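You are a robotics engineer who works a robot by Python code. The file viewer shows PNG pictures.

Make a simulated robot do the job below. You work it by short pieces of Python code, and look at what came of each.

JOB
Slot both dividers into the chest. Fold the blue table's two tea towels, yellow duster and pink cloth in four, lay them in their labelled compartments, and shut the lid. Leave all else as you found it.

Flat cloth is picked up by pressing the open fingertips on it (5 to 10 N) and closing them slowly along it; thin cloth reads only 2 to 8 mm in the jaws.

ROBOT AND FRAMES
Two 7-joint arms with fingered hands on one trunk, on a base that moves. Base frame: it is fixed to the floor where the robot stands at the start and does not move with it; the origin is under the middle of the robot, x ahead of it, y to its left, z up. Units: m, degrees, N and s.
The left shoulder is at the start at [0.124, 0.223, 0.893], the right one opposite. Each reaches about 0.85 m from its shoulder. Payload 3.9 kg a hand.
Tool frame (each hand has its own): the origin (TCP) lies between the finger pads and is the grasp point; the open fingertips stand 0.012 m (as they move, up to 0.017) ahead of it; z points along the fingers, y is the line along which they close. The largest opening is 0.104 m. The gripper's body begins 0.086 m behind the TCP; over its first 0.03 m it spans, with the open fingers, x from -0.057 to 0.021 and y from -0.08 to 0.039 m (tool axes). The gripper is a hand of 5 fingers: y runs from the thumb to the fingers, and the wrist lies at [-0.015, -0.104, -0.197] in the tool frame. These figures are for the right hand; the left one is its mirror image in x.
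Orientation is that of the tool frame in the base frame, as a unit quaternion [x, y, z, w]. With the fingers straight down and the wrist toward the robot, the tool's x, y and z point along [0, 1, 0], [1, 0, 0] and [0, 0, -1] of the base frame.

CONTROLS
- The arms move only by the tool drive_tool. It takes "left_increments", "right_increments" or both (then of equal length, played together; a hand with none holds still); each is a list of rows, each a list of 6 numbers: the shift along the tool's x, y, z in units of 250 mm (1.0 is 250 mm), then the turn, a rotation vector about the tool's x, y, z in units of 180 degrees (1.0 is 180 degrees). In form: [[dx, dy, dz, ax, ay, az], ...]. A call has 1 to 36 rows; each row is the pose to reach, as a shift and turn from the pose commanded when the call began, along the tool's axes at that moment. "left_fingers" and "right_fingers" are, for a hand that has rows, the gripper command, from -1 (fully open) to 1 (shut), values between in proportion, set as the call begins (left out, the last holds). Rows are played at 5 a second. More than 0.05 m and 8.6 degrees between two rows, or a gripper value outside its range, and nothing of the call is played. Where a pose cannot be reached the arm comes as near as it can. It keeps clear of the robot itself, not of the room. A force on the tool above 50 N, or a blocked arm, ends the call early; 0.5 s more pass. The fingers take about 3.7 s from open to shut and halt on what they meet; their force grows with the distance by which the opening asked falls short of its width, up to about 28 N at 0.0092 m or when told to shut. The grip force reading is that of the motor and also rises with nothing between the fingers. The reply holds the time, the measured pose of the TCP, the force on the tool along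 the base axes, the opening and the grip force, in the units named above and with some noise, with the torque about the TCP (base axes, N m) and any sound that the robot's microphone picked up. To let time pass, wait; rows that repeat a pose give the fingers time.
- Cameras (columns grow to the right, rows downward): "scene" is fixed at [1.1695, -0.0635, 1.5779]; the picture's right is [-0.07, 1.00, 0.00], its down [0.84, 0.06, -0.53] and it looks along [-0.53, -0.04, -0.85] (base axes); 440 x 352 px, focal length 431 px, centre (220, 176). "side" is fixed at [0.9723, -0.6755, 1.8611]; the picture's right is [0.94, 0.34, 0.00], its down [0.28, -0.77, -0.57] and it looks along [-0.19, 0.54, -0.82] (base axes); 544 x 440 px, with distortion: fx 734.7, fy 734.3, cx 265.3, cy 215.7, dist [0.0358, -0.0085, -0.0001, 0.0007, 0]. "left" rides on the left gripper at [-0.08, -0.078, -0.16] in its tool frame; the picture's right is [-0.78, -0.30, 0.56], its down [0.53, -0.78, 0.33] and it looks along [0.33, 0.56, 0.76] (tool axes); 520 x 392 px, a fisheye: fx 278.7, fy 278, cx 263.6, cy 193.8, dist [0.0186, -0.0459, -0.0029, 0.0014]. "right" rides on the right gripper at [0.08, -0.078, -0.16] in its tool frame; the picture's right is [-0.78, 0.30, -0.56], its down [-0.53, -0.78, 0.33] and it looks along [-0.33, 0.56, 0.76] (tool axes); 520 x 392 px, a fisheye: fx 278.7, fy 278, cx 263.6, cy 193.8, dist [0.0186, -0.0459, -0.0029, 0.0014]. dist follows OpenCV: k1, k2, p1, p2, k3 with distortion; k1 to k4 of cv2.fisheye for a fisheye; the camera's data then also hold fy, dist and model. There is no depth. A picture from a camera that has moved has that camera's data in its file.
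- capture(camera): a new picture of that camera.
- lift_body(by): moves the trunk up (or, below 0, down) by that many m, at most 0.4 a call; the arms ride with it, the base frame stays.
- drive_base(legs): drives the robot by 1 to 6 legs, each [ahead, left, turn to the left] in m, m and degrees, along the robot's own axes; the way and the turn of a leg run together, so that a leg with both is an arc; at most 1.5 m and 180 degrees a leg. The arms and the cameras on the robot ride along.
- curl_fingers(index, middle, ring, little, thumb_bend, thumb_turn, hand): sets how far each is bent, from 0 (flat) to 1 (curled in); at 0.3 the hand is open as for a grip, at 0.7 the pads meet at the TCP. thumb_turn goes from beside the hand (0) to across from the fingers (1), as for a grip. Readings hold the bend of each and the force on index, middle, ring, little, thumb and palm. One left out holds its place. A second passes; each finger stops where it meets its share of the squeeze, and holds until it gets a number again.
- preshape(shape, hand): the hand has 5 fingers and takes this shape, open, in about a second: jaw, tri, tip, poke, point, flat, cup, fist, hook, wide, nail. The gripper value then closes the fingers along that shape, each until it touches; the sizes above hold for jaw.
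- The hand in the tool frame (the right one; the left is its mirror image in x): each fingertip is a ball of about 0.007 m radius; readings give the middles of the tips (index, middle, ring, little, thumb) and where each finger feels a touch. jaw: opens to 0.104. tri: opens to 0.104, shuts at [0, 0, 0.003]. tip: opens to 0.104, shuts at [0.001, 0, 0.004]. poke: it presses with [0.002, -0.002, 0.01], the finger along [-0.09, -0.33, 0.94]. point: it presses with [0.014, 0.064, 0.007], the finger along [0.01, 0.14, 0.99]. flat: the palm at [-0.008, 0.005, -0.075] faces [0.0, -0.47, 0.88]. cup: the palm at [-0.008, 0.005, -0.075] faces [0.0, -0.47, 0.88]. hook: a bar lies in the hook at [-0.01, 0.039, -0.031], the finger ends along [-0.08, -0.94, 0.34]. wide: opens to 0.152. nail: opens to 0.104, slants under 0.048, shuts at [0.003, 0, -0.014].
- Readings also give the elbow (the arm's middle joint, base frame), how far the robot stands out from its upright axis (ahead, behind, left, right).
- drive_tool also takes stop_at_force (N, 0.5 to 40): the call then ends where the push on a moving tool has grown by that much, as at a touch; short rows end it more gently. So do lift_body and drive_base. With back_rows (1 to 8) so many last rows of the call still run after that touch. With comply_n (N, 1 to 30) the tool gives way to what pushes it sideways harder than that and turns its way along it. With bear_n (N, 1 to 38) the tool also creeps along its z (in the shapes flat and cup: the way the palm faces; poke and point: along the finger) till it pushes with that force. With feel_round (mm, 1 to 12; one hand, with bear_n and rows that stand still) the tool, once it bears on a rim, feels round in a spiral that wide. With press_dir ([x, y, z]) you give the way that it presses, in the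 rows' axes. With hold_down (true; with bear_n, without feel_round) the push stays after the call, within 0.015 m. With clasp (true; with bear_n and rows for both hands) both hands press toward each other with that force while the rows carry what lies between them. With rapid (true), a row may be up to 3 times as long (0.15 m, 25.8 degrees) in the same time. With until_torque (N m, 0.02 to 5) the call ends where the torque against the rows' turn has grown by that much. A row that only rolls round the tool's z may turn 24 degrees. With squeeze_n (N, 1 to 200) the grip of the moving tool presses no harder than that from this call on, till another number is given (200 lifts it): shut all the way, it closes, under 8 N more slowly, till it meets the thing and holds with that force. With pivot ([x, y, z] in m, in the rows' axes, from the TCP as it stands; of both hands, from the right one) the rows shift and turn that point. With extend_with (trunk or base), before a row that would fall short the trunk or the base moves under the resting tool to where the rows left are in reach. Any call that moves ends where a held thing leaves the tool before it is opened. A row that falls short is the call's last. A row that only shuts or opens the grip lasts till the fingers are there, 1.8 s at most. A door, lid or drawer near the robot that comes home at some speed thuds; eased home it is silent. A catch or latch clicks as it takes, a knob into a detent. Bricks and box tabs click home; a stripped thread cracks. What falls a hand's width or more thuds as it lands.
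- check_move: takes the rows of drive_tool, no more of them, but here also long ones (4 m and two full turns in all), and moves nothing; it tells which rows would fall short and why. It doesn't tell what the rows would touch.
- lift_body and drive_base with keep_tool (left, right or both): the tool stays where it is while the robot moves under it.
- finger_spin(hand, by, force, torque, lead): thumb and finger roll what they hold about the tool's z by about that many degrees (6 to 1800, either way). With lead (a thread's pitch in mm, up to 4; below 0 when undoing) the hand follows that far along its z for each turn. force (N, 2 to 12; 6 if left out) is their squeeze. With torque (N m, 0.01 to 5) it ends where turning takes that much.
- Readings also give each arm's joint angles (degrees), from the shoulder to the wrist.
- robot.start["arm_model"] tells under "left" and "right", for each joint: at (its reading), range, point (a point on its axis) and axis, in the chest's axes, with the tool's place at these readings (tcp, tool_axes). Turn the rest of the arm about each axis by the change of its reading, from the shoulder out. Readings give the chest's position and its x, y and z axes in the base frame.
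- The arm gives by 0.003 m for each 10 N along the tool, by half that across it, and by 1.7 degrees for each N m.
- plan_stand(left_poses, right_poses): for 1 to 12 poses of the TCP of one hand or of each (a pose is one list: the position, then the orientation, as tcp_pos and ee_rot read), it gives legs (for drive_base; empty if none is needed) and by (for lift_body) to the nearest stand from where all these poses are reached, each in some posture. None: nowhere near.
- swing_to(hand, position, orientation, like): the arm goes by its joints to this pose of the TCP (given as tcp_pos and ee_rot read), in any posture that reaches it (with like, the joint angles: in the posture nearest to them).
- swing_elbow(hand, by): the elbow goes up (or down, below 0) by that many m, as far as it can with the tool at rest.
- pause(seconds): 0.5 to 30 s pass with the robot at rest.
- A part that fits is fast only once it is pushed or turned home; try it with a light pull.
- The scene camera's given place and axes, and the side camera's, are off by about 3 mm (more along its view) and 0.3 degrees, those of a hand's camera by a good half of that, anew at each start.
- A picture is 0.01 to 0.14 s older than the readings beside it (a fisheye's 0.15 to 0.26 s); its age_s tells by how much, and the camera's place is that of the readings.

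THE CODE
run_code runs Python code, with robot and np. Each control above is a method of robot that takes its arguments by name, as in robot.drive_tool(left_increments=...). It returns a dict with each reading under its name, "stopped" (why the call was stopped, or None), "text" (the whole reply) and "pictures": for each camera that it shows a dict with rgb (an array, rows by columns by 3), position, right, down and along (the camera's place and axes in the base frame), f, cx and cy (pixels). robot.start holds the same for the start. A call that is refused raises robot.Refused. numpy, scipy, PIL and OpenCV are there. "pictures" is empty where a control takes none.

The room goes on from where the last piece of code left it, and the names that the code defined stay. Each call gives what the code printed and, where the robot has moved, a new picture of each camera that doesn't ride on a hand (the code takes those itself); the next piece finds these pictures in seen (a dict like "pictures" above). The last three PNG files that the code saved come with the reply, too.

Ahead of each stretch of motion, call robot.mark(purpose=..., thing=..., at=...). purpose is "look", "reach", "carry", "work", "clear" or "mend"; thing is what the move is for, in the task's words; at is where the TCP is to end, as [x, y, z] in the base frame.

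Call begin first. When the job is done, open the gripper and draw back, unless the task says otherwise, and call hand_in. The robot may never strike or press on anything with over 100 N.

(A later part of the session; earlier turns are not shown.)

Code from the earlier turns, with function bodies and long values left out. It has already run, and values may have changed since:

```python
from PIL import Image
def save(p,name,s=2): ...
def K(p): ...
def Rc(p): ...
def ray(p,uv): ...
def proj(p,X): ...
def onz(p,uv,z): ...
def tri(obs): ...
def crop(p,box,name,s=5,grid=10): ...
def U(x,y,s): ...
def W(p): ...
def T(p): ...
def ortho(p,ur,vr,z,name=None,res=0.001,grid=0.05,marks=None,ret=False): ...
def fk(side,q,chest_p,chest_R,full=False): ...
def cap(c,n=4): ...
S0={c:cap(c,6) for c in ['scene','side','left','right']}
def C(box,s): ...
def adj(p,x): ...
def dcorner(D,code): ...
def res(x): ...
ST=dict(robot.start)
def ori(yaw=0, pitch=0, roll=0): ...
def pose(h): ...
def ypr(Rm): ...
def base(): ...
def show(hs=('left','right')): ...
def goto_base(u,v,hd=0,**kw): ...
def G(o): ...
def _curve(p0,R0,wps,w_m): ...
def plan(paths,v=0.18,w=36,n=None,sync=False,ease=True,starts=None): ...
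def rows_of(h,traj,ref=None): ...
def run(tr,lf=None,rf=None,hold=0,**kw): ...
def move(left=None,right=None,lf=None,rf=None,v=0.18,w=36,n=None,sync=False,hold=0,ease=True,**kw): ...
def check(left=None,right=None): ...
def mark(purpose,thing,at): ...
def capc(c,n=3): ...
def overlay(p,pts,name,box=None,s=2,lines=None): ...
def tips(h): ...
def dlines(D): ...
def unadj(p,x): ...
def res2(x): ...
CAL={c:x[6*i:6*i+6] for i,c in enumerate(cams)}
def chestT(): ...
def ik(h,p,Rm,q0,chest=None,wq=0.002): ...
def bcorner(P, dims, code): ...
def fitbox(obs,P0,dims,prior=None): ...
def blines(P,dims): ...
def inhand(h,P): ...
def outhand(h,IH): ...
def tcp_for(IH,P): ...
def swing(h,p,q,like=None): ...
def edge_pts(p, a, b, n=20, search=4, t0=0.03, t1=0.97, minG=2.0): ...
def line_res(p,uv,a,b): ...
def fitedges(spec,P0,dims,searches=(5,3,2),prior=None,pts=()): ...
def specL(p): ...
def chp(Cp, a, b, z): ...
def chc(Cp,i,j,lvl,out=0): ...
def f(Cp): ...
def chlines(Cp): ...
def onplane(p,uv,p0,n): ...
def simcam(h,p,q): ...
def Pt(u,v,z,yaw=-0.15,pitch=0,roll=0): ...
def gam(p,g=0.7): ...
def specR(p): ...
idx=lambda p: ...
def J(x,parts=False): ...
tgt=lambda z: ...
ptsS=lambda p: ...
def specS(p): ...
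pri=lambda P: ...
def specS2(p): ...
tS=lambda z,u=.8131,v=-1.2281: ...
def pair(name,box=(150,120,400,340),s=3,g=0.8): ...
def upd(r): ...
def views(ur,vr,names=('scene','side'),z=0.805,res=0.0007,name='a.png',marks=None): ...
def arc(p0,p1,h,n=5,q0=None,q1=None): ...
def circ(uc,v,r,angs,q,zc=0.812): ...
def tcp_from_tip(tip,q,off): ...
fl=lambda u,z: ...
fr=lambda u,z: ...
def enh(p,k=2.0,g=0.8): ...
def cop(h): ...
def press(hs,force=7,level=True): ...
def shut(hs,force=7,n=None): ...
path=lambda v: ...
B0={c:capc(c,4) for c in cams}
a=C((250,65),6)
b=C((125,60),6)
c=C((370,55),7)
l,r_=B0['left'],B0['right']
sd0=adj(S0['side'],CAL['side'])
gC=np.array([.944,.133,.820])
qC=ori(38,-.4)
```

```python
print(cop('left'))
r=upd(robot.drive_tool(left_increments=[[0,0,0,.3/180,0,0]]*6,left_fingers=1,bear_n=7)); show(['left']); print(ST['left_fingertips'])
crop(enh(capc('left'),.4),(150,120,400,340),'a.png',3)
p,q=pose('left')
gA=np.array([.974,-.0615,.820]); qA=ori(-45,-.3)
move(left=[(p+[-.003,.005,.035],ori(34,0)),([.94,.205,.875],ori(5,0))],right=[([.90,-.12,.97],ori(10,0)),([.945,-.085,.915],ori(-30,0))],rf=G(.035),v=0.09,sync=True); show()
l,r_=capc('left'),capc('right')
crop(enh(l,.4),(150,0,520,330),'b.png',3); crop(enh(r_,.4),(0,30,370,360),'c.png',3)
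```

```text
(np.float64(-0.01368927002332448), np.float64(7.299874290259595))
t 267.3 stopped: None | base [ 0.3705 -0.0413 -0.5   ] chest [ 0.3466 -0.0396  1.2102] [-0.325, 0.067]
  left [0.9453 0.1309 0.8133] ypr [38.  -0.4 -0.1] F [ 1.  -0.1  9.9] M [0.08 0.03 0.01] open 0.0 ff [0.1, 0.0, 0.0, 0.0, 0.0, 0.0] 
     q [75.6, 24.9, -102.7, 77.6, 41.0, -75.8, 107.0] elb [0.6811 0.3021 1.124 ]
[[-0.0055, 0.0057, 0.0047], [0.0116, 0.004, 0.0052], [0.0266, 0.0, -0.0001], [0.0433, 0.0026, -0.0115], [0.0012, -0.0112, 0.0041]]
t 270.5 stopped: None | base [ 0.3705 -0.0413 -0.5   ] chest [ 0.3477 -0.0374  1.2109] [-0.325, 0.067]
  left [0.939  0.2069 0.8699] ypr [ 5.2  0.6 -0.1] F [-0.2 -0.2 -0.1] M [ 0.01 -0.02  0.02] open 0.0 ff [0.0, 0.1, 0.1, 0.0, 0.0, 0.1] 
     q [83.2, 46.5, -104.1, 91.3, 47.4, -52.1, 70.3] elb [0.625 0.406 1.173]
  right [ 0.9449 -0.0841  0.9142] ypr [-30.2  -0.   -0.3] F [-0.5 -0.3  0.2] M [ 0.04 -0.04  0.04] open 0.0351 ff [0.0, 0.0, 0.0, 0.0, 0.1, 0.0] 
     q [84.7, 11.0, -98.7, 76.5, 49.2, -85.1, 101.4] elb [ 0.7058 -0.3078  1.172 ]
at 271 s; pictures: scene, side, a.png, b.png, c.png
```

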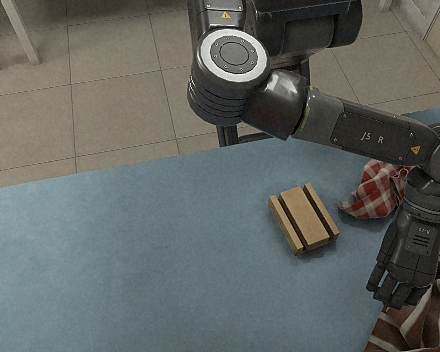

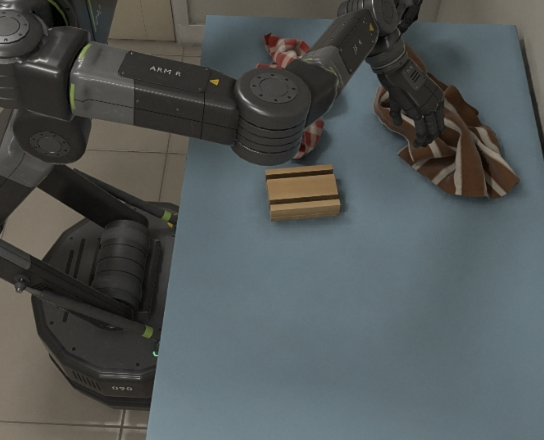

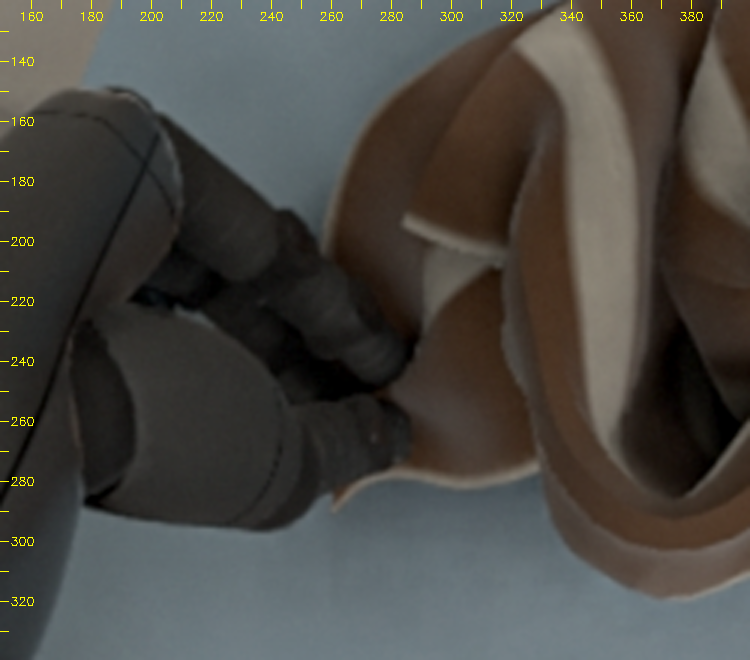

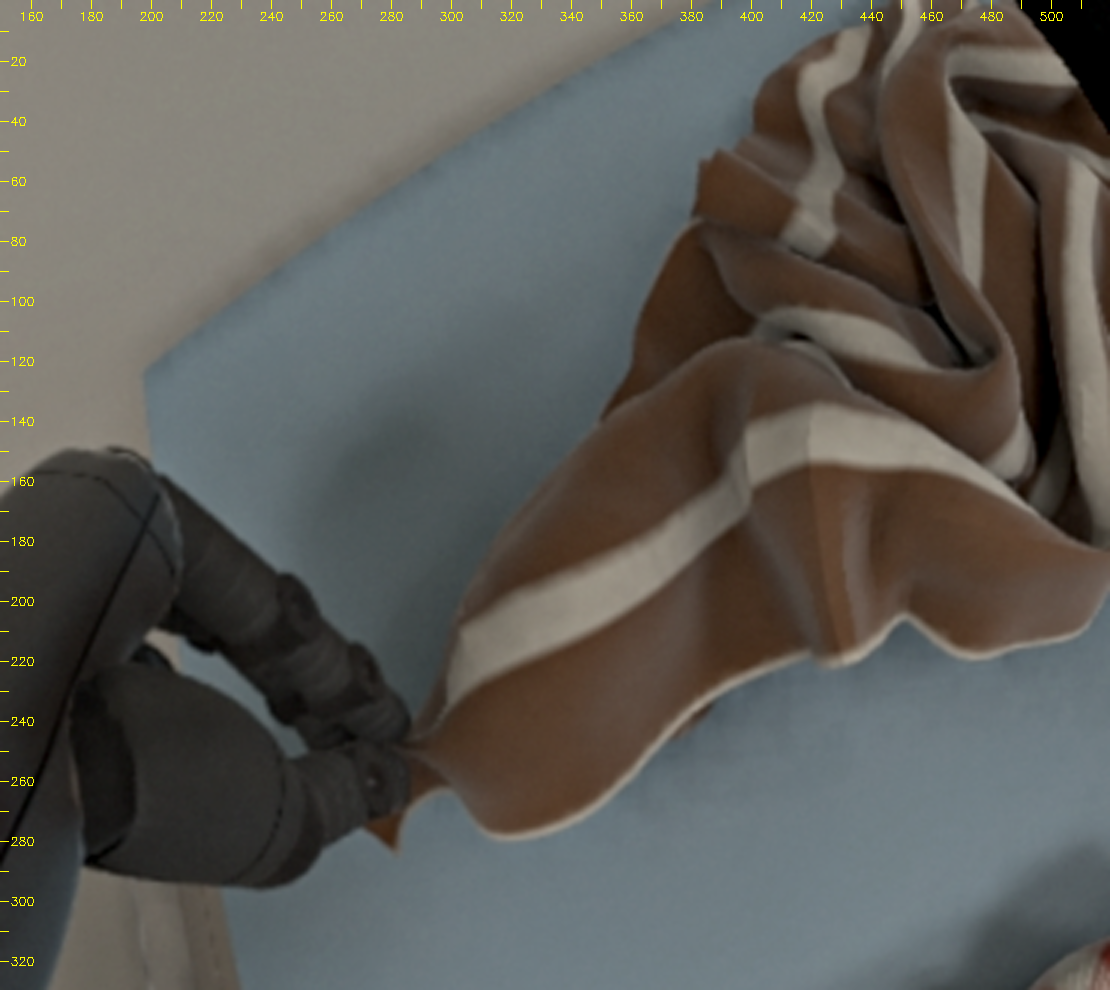

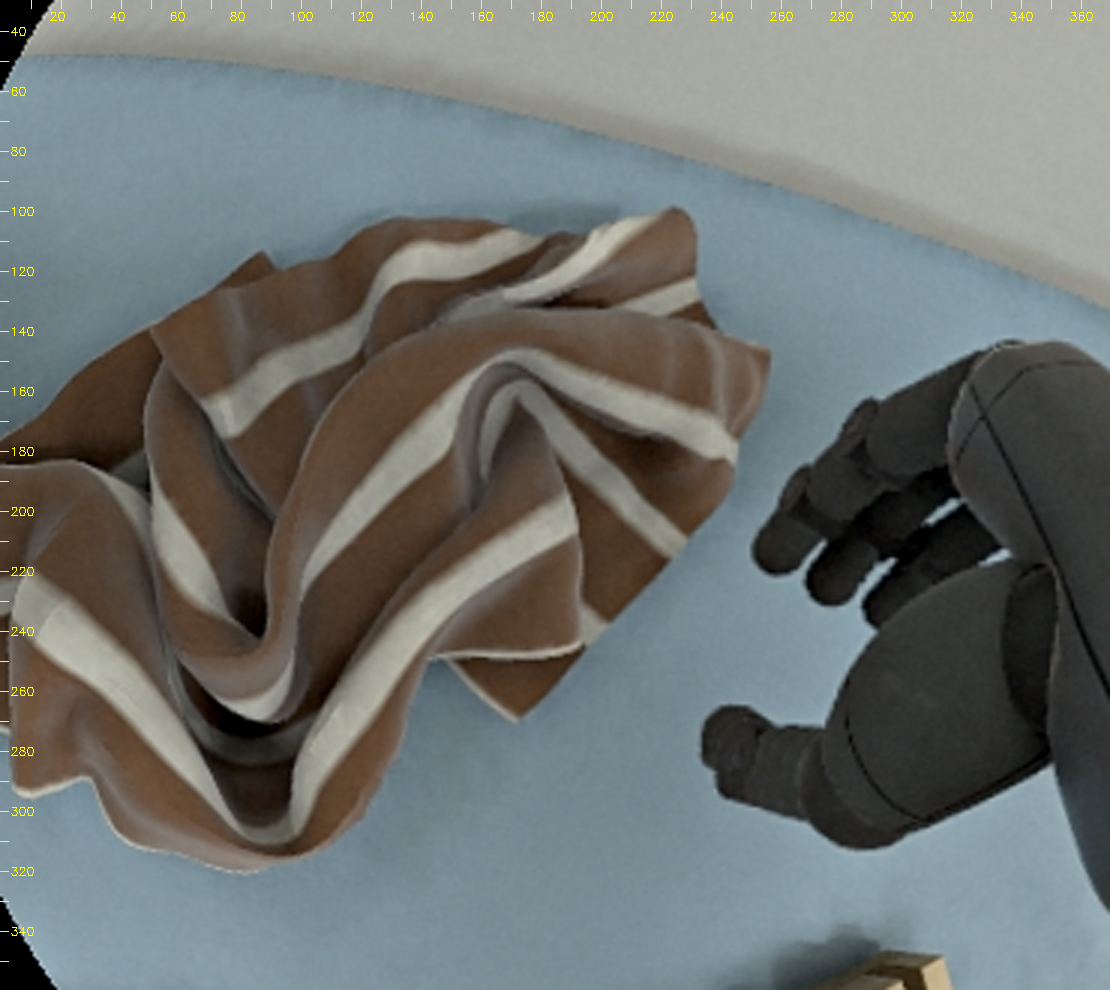

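```python
import inspect
show()
ps=capc('side',3); pc=capc('scene',3); pr=capc('right',3); pl=capc('left',3)
save(ps,'a.png',2); save(pc,'b.png',2); save(pr,'c.png',2)
```

```text
t 270.5 stopped: None | base [ 0.3705 -0.0413 -0.5   ] chest [ 0.3477 -0.0374  1.2109] [-0.325, 0.067]
  left [0.939  0.2069 0.8699] ypr [ 5.2  0.6 -0.1] F [-0.2 -0.2 -0.1] M [ 0.01 -0.02  0.02] open 0.0 ff [0.0, 0.1, 0.1, 0.0, 0.0, 0.1] 
     q [83.2, 46.5, -104.1, 91.3, 47.4, -52.1, 70.3] elb [0.625 0.406 1.173]
  right [ 0.9449 -0.0841  0.9142] ypr [-30.2  -0.   -0.3] F [-0.5 -0.3  0.2] M [ 0.04 -0.04  0.04] open 0.0351 ff [0.0, 0.0, 0.0, 0.0, 0.1, 0.0] 
     q [84.7, 11.0, -98.7, 76.5, 49.2, -85.1, 101.4] elb [ 0.7058 -0.3078  1.172 ]
at 271 s; pictures: a.png, b.png, c.png
```

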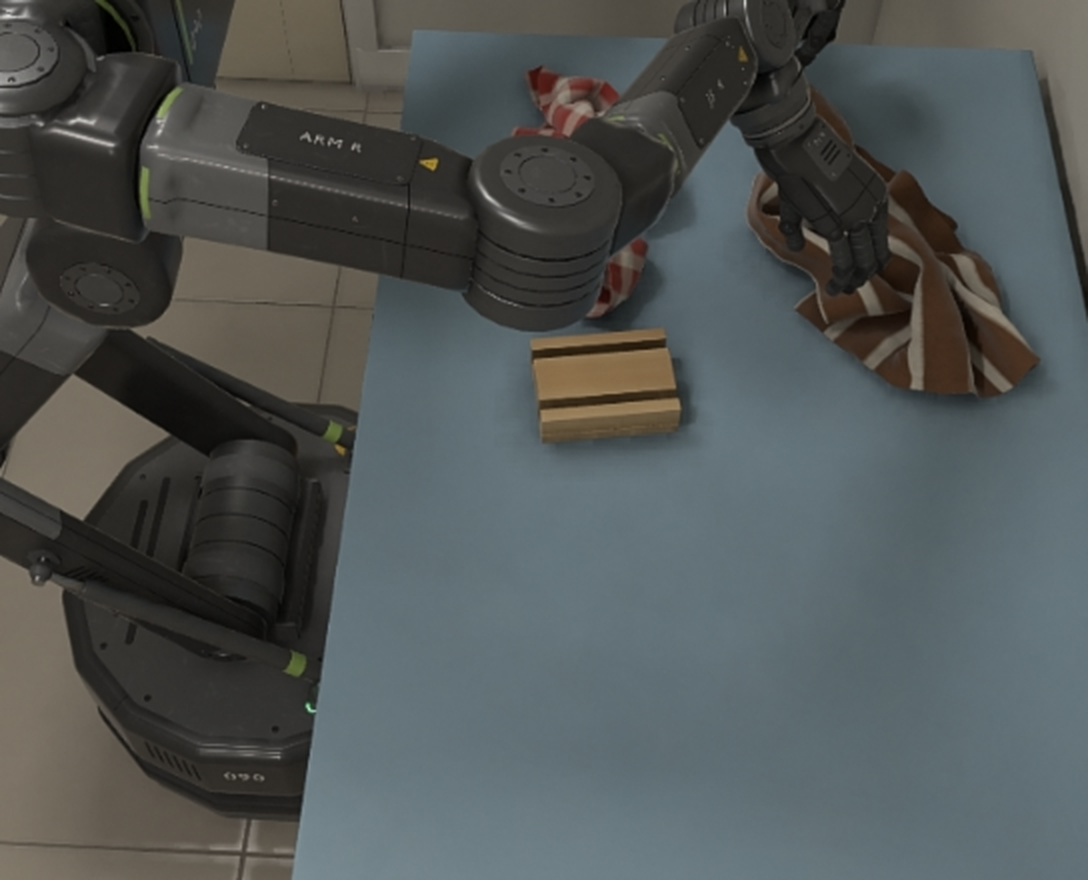

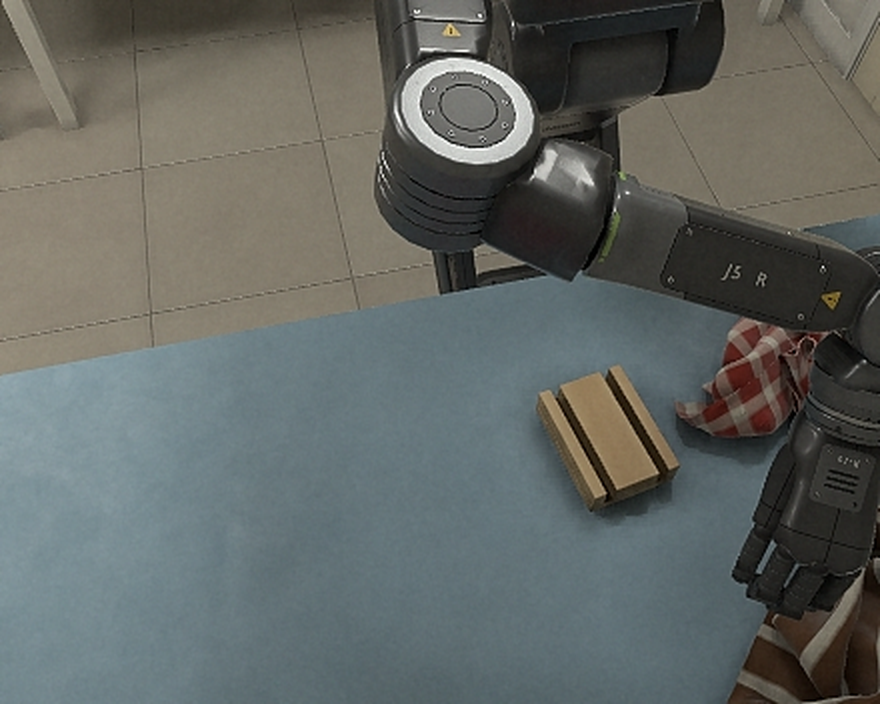

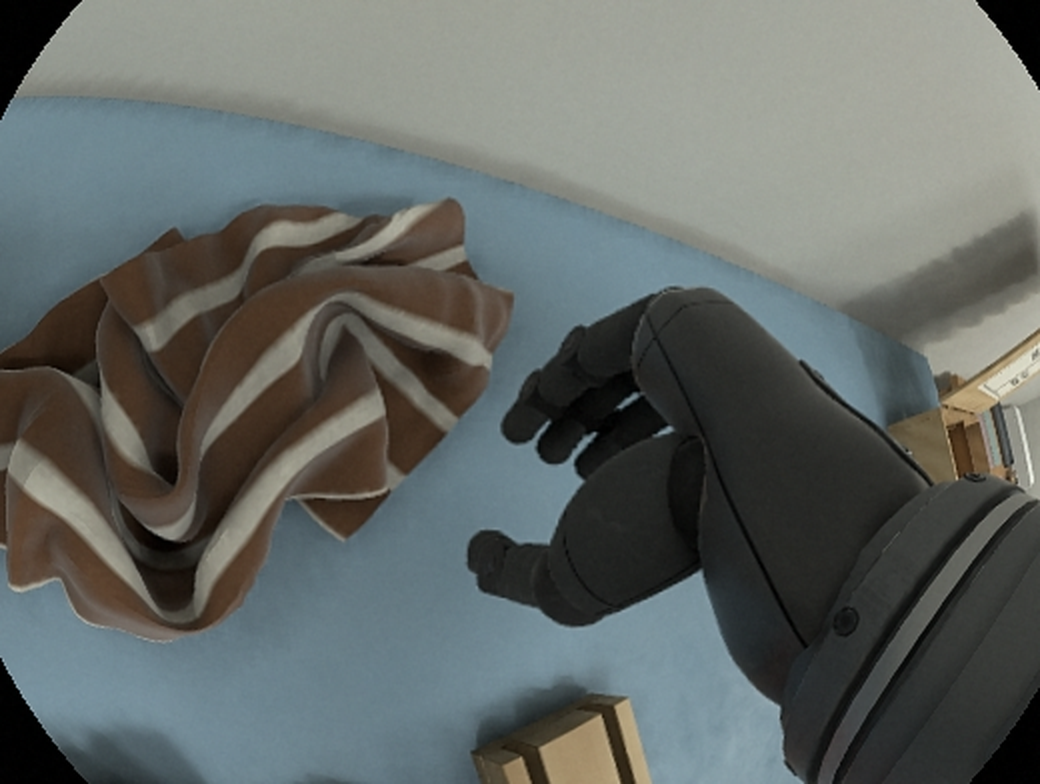

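```python
save(gam(pl,.8),'a.png',2)
crop(gam(pr,.8),(0,80,270,340),'b.png',4)
crop(gam(ps,.8),(350,20,540,210),'c.png',5)
print(pr['position'],T(pr['position']),T(pl['position']))
```

```text
[0.8687 0.2936 1.0757] [0.9165 0.0268 1.0757] [0.8724 0.1198 1.0314]
at 271 s; pictures: a.png, b.png, c.png
```

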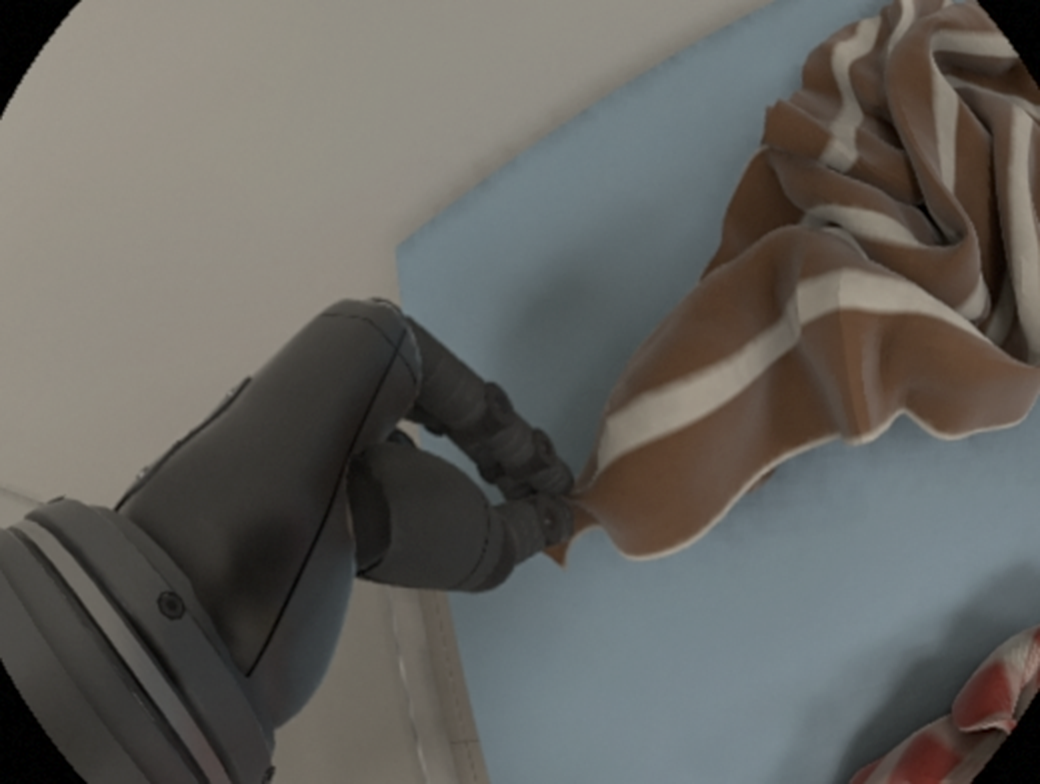

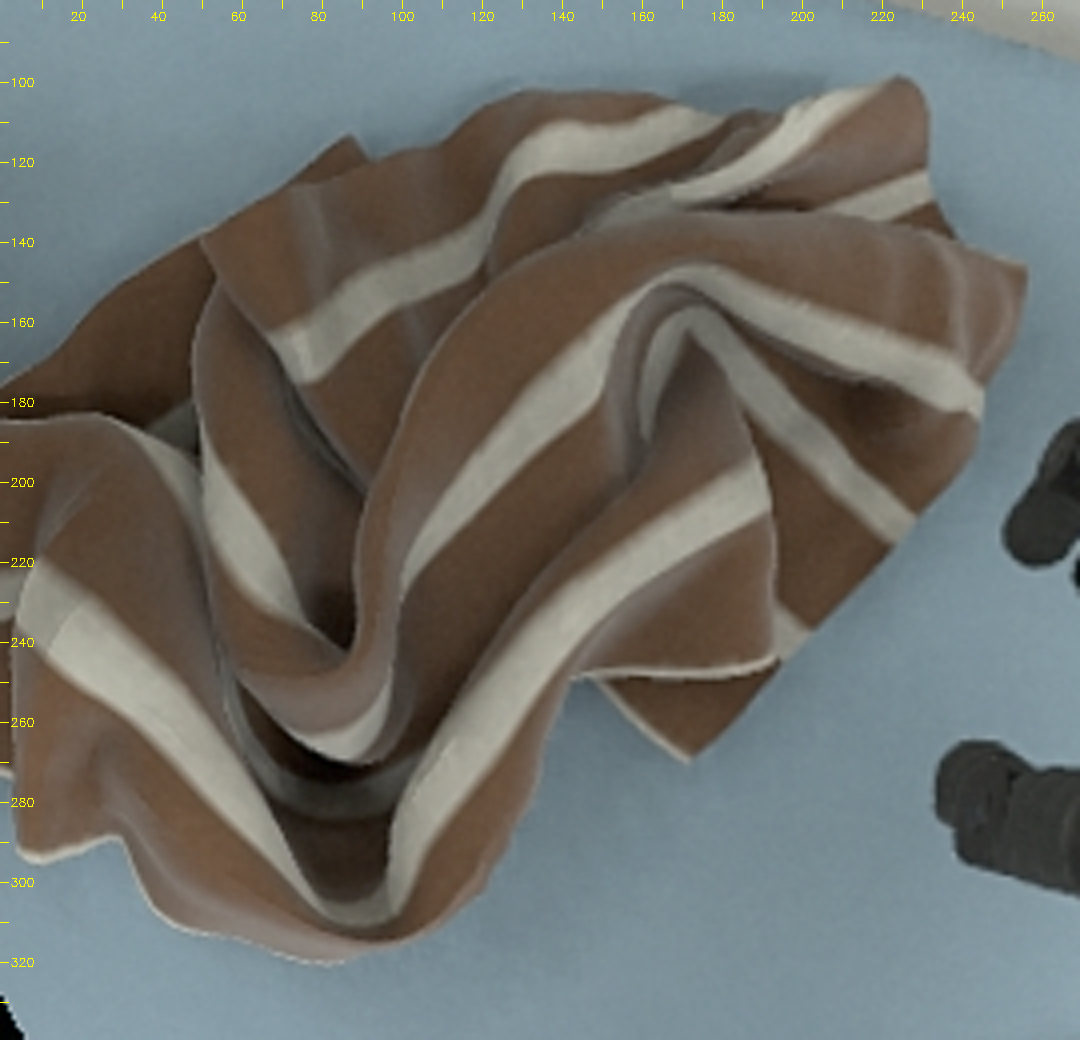

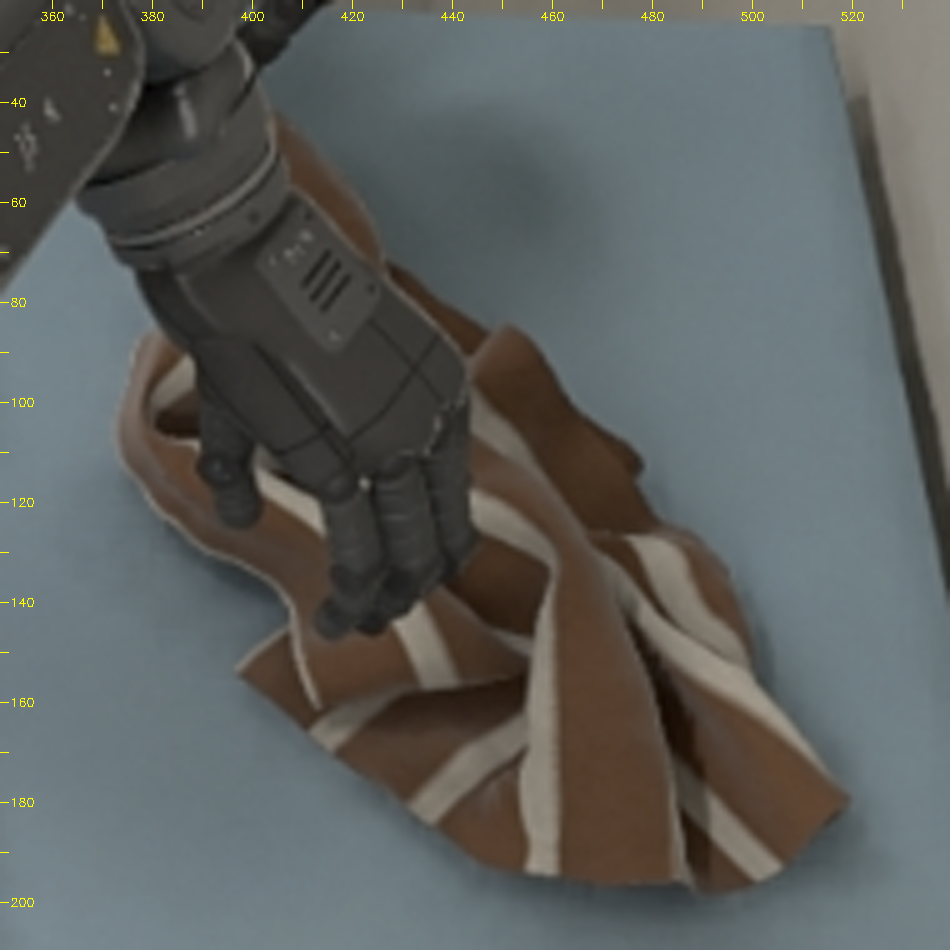

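```python
cr=C((0,80),4); cs=C((350,20),5)
P=[]
for a,b in [((850,441),(25,860)),((903,412),(120,835)),((950,437),(170,925))]:
    X,e=tri([(pl,U(*a,2)),(pr,cr(*b))]); print(T(X),e); P.append(T(X))
for a,b in [((290,600),(572,680)),((315,707),(777,662)),((235,670),(690,760)),((850,600+0),(0,0))][:3]:
    X,e=tri([(ps,cs(*a)),(pr,cr(*b))]); print(T(X),e); P.append(T(X))
print('far corner', T(tri([(ps,cs(848,800)),(pr,cr(905,77))])[0]), tri([(ps,cs(848,800)),(pr,cr(905,77))])[1])
print('loop', T(onz(pr,cr(330,962),0.83)),T(onz(pr,cr(480,880),0.83)))
```

```text
[0.912  0.1045 0.858 ] [array([2.4, 1.6]), array([-1.2, -2.2])]
[0.9174 0.0832 0.8429] [array([-0.5, -0.4]), array([0.3, 0.5])]
[0.901  0.0728 0.8459] [array([-0.2, -0.1]), array([0.1, 0.2])]
[ 0.9578 -0.0232  0.8086] [array([ 0.1, -0. ]), array([-0. ,  0.2])]
[ 0.9626 -0.0761  0.8111] [array([-0.2,  0. ]), array([ 0. , -0.4])]
[ 0.9376 -0.0532  0.803 ] [array([0.6, 0. ]), array([-0. ,  1.1])]
far corner [ 1.1442 -0.1218  0.8273] [array([ 0.9, -0.5]), array([0.1, 1.3])]
loop [0.8942 0.0396 0.83  ] [0.9116 0.0044 0.83  ]
at 271 s; pictures: none, as the robot has not moved
```

```python
g=(0.94,0.335,0.96)
mark('work','brown tea towel',g)
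r=move(left=[(g,ori(5,0))],v=0.14)
show()
pr=capc('right',3); ps=capc('side',3)
crop(gam(pr,.8),(0,80,300,380),'b.png',3)
crop(gam(ps,.8),(350,20,540,210),'c.png',5)
```

```text
t 273.4 stopped: None | base [ 0.3705 -0.0413 -0.5   ] chest [ 0.3475 -0.0369  1.2104] [-0.325, 0.067]
  left [0.9406 0.3339 0.9602] ypr [ 4.8 -0.   0.2] F [ 0.  -0.2 -0.1] M [0.01 0.01 0.01] open 0.0 ff [0.0, 0.0, 0.0, 0.0, 0.0, 0.1] 
     q [94.2, 61.6, -103.5, 89.8, 65.9, -49.9, 44.5] elb [0.5616 0.462  1.215 ]
  right [ 0.9455 -0.0838  0.9143] ypr [-30.1  -0.   -0.3] F [-0.4  0.   0.1] M [-0.01 -0.05  0.02] open 0.0351 ff [0.0, 0.1, 0.0, 0.0, 0.1, 0.0] 
     q [85.4, 10.9, -99.6, 76.4, 50.0, -84.4, 101.7] elb [ 0.7071 -0.3072  1.175 ]
at 273 s; pictures: scene, side, b.png, c.png
```

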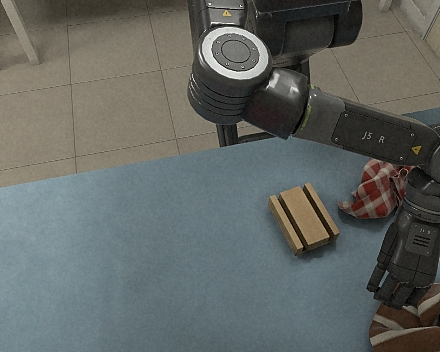

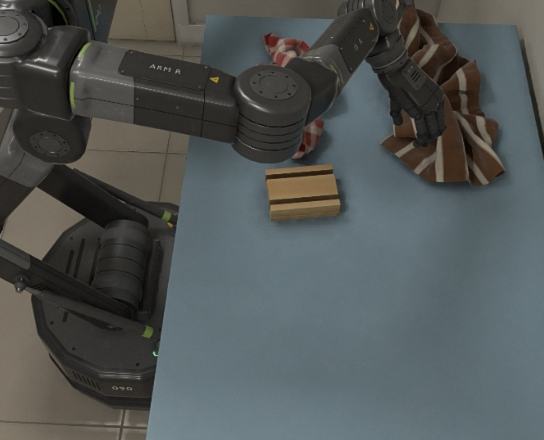

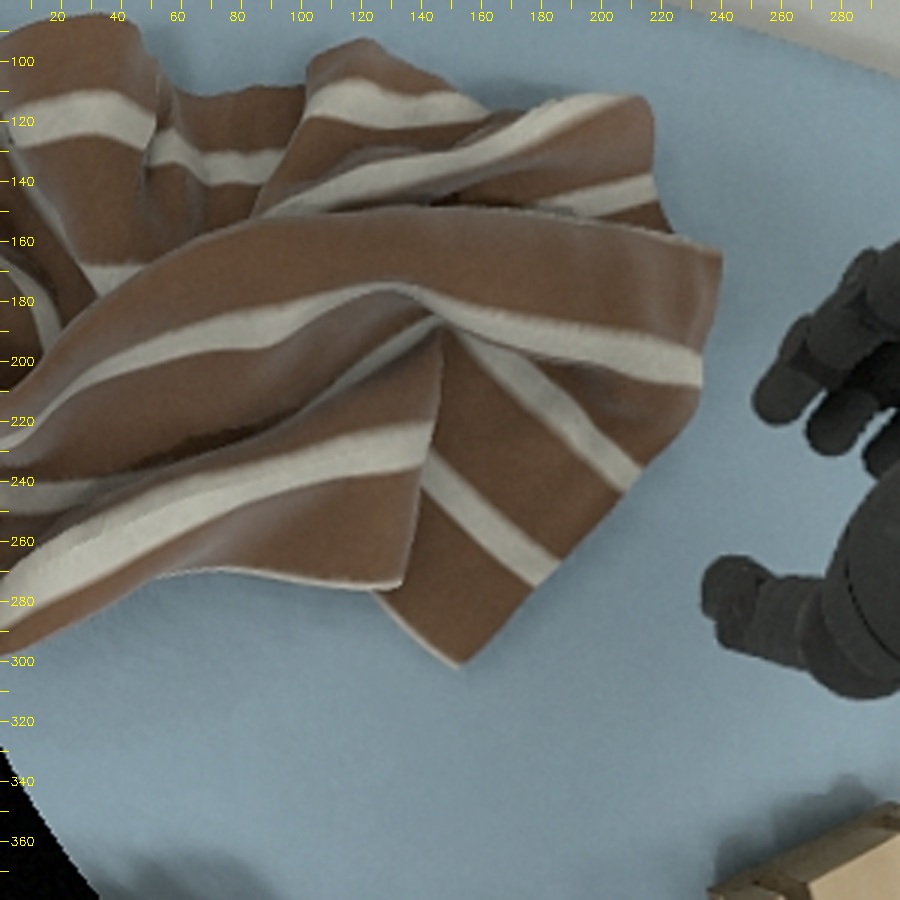

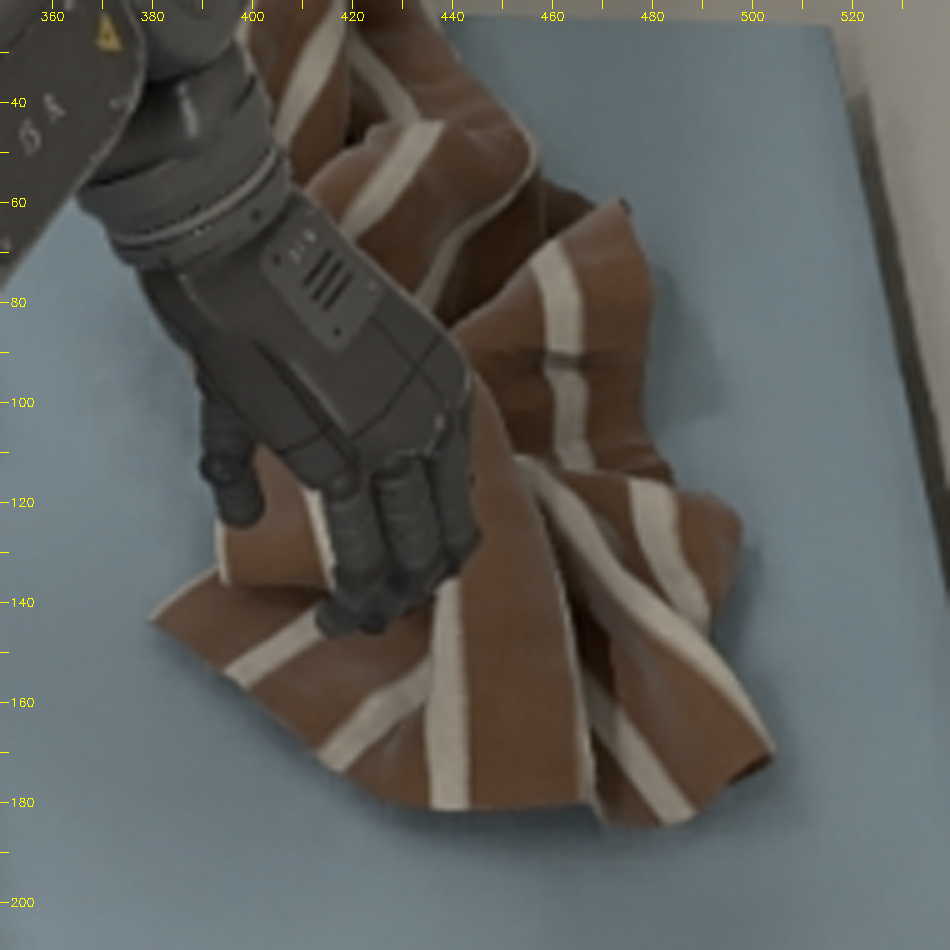

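```python
cr=C((0,80),3)
print(T(tri([(ps,cs(150,620)),(pr,cr(460,665))])[0]),tri([(ps,cs(150,620)),(pr,cr(460,665))])[1])
print(T(tri([(ps,cs(222,583)),(pr,cr(400,587))])[0]),tri([(ps,cs(222,583)),(pr,cr(400,587))])[1])
a=ortho(gam(pr,.8),(0.86,1.06),(-0.13,0.07),0.803,None,res=0.0003,grid=0.02)
b=ortho(gam(ps,.8),(0.86,1.06),(-0.13,0.07),0.803,None,res=0.0003,grid=0.02)
Image.fromarray(np.hstack([a,b])).save('a.png')
pl=capc('left',3); save(gam(pl,.8),'b.png',2)
print(tips('right'))
```

```text
[ 0.9076 -0.0304  0.8026] [array([0.7, 0.1]), array([-0.1,  1.4])]
[ 0.9341 -0.0126  0.8047] [array([0.3, 0. ]), array([-0. ,  0.5])]
[[ 0.9696 -0.0906  0.9102]
 [ 0.9619 -0.1056  0.91  ]
 [ 0.9531 -0.1195  0.9138]
 [ 0.9481 -0.1344  0.9261]
 [ 0.924  -0.071   0.9111]]
at 273 s; pictures: a.png, b.png
```

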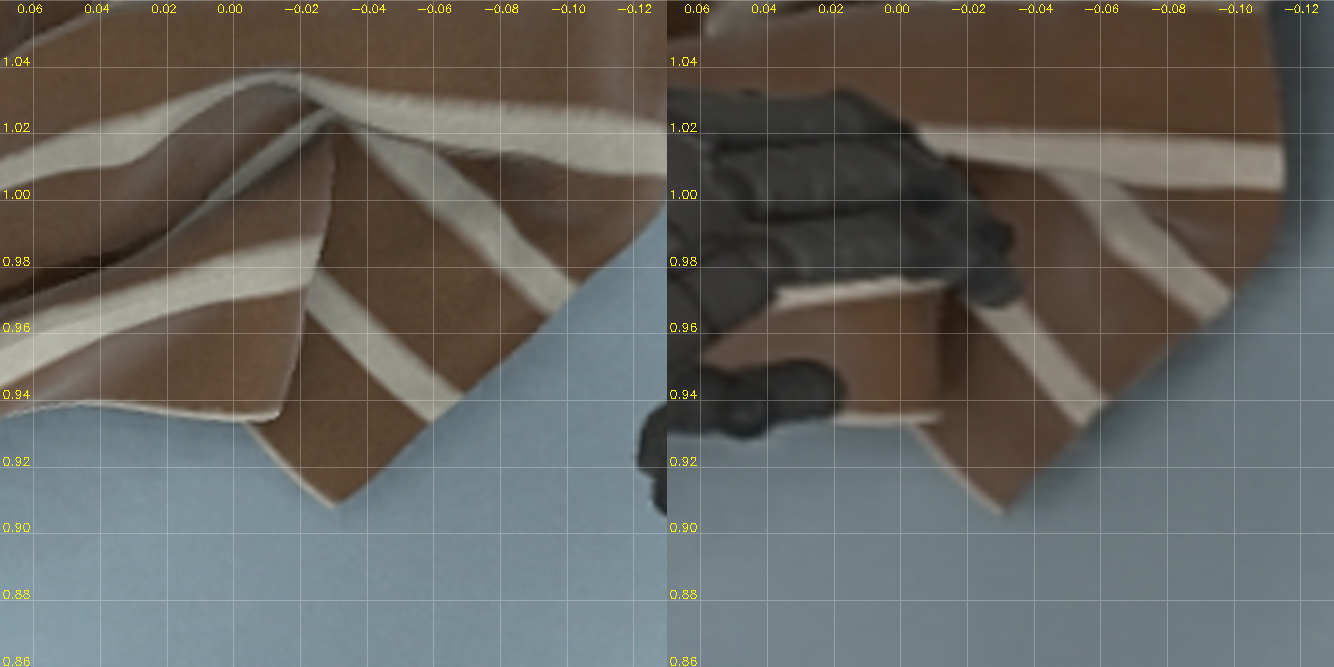

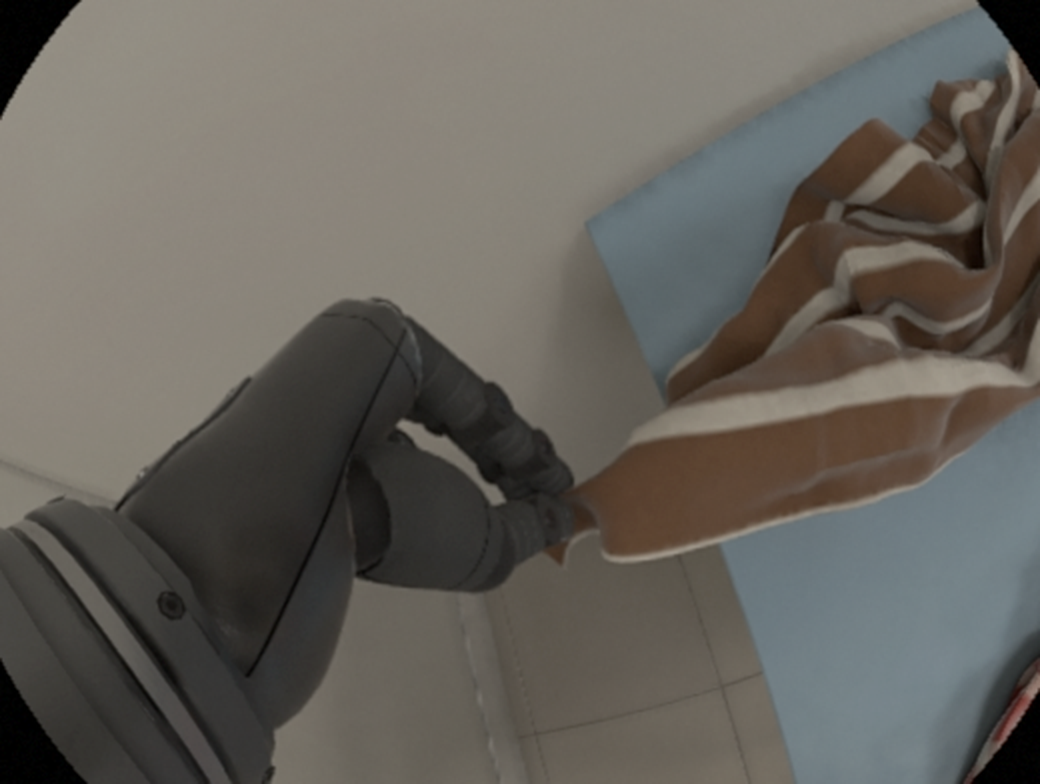

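```python
gA=np.array([0.9412,-0.0425,0.820]); qA=ori(-46,-0.3)
check(right=[(gA+[0,0,0.03],qA),(gA,qA)])
mark('reach','brown tea towel',gA)
r=move(right=[(gA+[0,-0.004,0.035],qA),(gA,qA)],v=0.12)
show(['right']); print(tips('right'))
pr=capc('right',3)
crop(gam(pr,.8),(140,150,380,370),'b.png',4)
```

```text
every row is in reach
right fingertips at the last pose, as now bent (base frame): [[0.936, 0.229, 0.817], [0.929, 0.214, 0.817], [0.921, 0.2, 0.821], [0.916, 0.186, 0.833], [0.891, 0.247, 0.817]]
t 275.2 stopped: None | base [ 0.3705 -0.0413 -0.5   ] chest [ 0.3475 -0.0363  1.2098] [-0.325, 0.067]
  right [ 0.9411 -0.0416  0.8203] ypr [-45.9  -0.3  -0. ] F [-0.3 -0.3  0.1] M [ 0.04 -0.02  0.04] open 0.0351 ff [0.0, 0.0, 0.0, 0.1, 0.1, 0.0] 
     q [71.4, -4.4, -95.1, 52.7, 40.4, -87.3, 110.8] elb [ 0.69   -0.2193  1.099 ]
[[ 0.9624 -0.0546  0.8163]
 [ 0.9509 -0.067   0.816 ]
 [ 0.9386 -0.078   0.8197]
 [ 0.9296 -0.091   0.8319]
 [ 0.9239 -0.0234  0.817 ]]
at 275 s; pictures: scene, side, b.png
```

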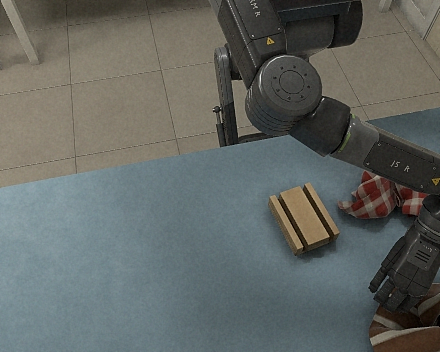

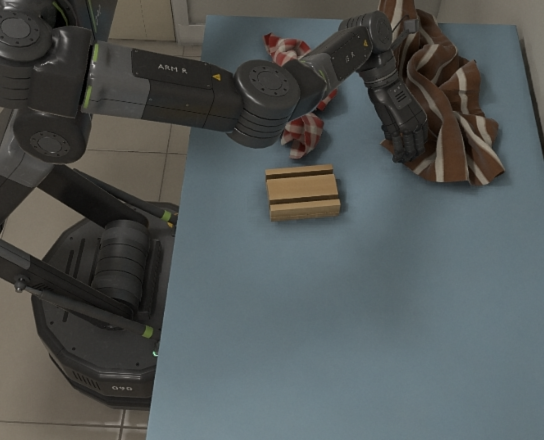

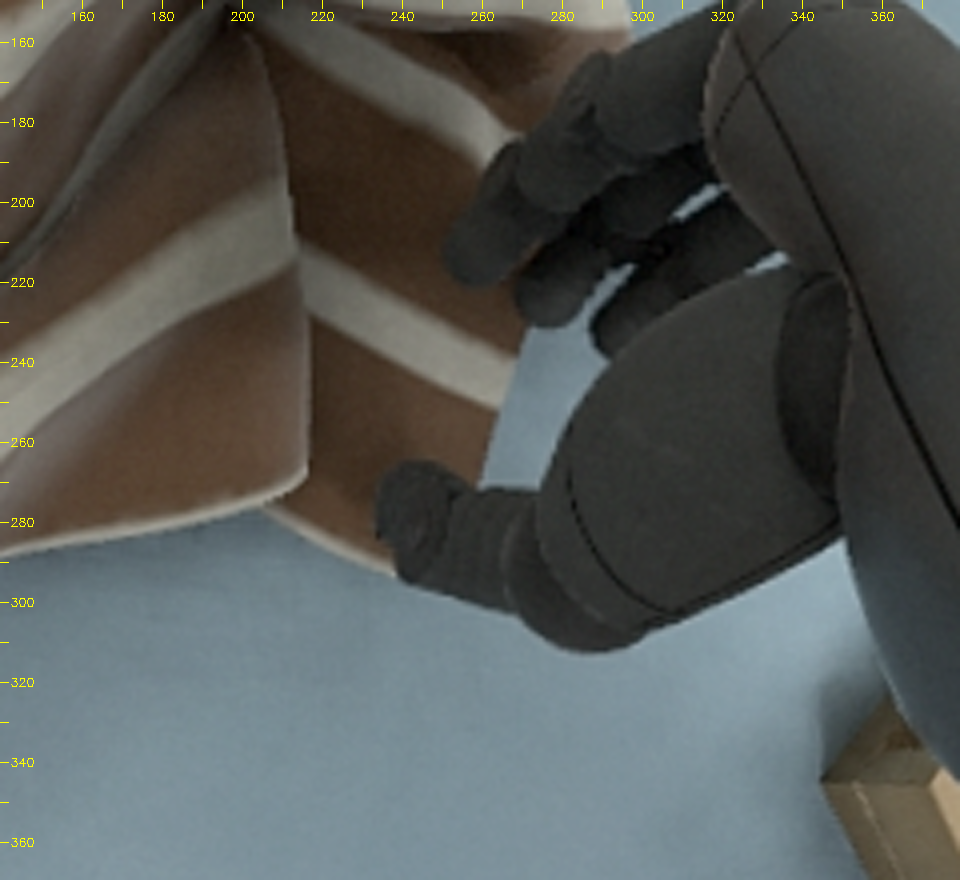

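```python
mark('work','brown tea towel',(0.941,-0.042,0.8125))
r=press(['right'],7); r=shut(['right'],7)
show(['right'])
pr=capc('right',3)
crop(gam(pr,.8),(140,150,380,370),'b.png',4)
```

```text
press right F 7.7 cop -0.0246 z 0.8126 pitch -0.3 -> 1.12
  press right F 6.4 cop 0.0116 z 0.8126 pitch 0.8 -> -0.53
t 280.7 stopped: None | base [ 0.3705 -0.0413 -0.5   ] chest [ 0.3468 -0.036   1.2098] [-0.325, 0.067]
  right [ 0.9425 -0.0403  0.8124] ypr [-45.7   0.    0.7] F [0.6 0.7 6.3] M [-0.01 -0.08  0.04] open 0.0057 ff [0.0, 0.0, 0.0, 0.0, 0.1, 0.1] 
     q [70.4, -4.7, -94.9, 51.3, 39.6, -85.7, 110.7] elb [ 0.6874 -0.2175  1.094 ]
at 281 s; pictures: scene, side, b.png
```

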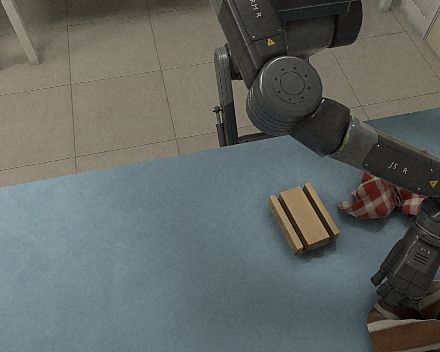

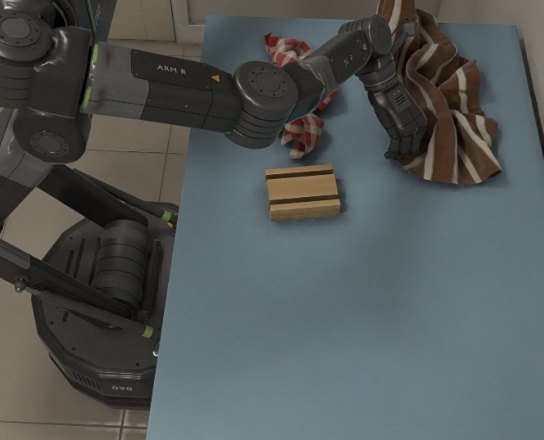

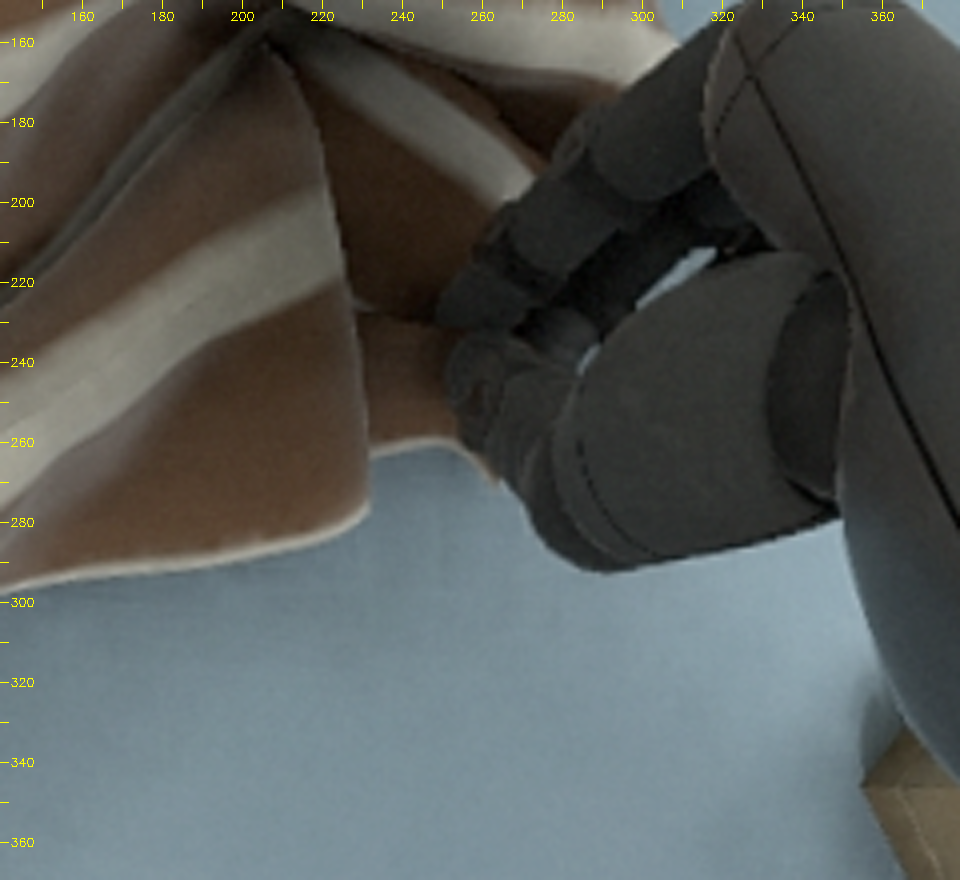

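```python
print(robot.start['arm_model']['right'] if False else [ (j['range']) for j in robot.start['arm_model']['right']['joints']] if 'joints' in robot.start['arm_model']['right'] else robot.start['arm_model']['right'].keys())
for z,pi in [(1.12,0),(1.14,-20),(1.16,-30)]:
    print(z,pi)
    L=[((0.95,0.27,1.03),ori(3,pi/2)),((0.96,0.17,z),ori(0,pi))]
    Rr=[((0.945,-0.07,0.90),ori(-35,0)),((0.95,-0.15,1.03),ori(-15,pi/2)),((0.96,-0.25,z),ori(0,pi))]
    r=check(L,Rr)
```

```text
dict_keys(['at', 'range', 'point', 'axis', 'slides', 'tcp', 'tool_axes'])
1.12 0
Traceback (most recent call last):
  File "code99", line 6, in <module>
    r=check(L,Rr)
  File "code12", line 54, in check
    r=robot.check_move(**a); print(r['text']); return r
Refused: give rows for one hand, or as many for the one as for the other
at 281 s; pictures: none, as the robot has not moved
```

```python
print(robot.start['arm_model']['right']['range'])
for z,pi in [(1.12,0),(1.14,-20),(1.16,-30)]:
    print(z,pi)
    L=[((0.945,0.31,0.99),ori(5,0)),((0.95,0.26,1.05),ori(3,pi/2)),((0.96,0.17,z),ori(0,pi))]
    Rr=[((0.945,-0.07,0.90),ori(-35,0)),((0.95,-0.15,1.03),ori(-15,pi/2)),((0.96,-0.25,z),ori(0,pi))]
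    r=check(L,Rr)
```

```text
[[-66.0, 170.0], [-23.0, 147.0], [-147.0, 147.0], [2.0, 144.0], [-164.0, 164.0], [-115.0, 115.0], [-172.0, 172.0]]
1.12 0
every row is in reach
left fingertips at the last pose, as now bent (base frame): [[0.875, 0.439, 1.116], [0.87, 0.451, 1.116], [0.859, 0.468, 1.12], [0.856, 0.484, 1.133], [0.861, 0.44, 1.116]]
right fingertips at the last pose, as now bent (base frame): [[1.003, 0.045, 1.112], [1.004, 0.032, 1.113], [1.004, 0.016, 1.116], [1.01, 0.002, 1.128], [0.993, 0.038, 1.117]]
1.14 -20
every row is in reach
left fingertips at the last pose, as now bent (base frame): [[0.876, 0.439, 1.138], [0.871, 0.451, 1.137], [0.859, 0.468, 1.14], [0.852, 0.483, 1.152], [0.862, 0.44, 1.134]]
right fingertips at the last pose, as now bent (base frame): [[1.004, 0.045, 1.136], [1.005, 0.032, 1.136], [1.004, 0.016, 1.138], [1.006, 0.001, 1.15], [0.993, 0.038, 1.137]]
1.16 -30
every row is in reach
left fingertips at the last pose, as now bent (base frame): [[0.876, 0.439, 1.159], [0.871, 0.451, 1.158], [0.859, 0.468, 1.16], [0.85, 0.482, 1.171], [0.863, 0.44, 1.153]]
right fingertips at the last pose, as now bent (base frame): [[1.004, 0.045, 1.159], [1.005, 0.032, 1.158], [1.004, 0.016, 1.158], [1.004, 0.0, 1.17], [0.993, 0.038, 1.157]]
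at 281 s; pictures: scene, side
```

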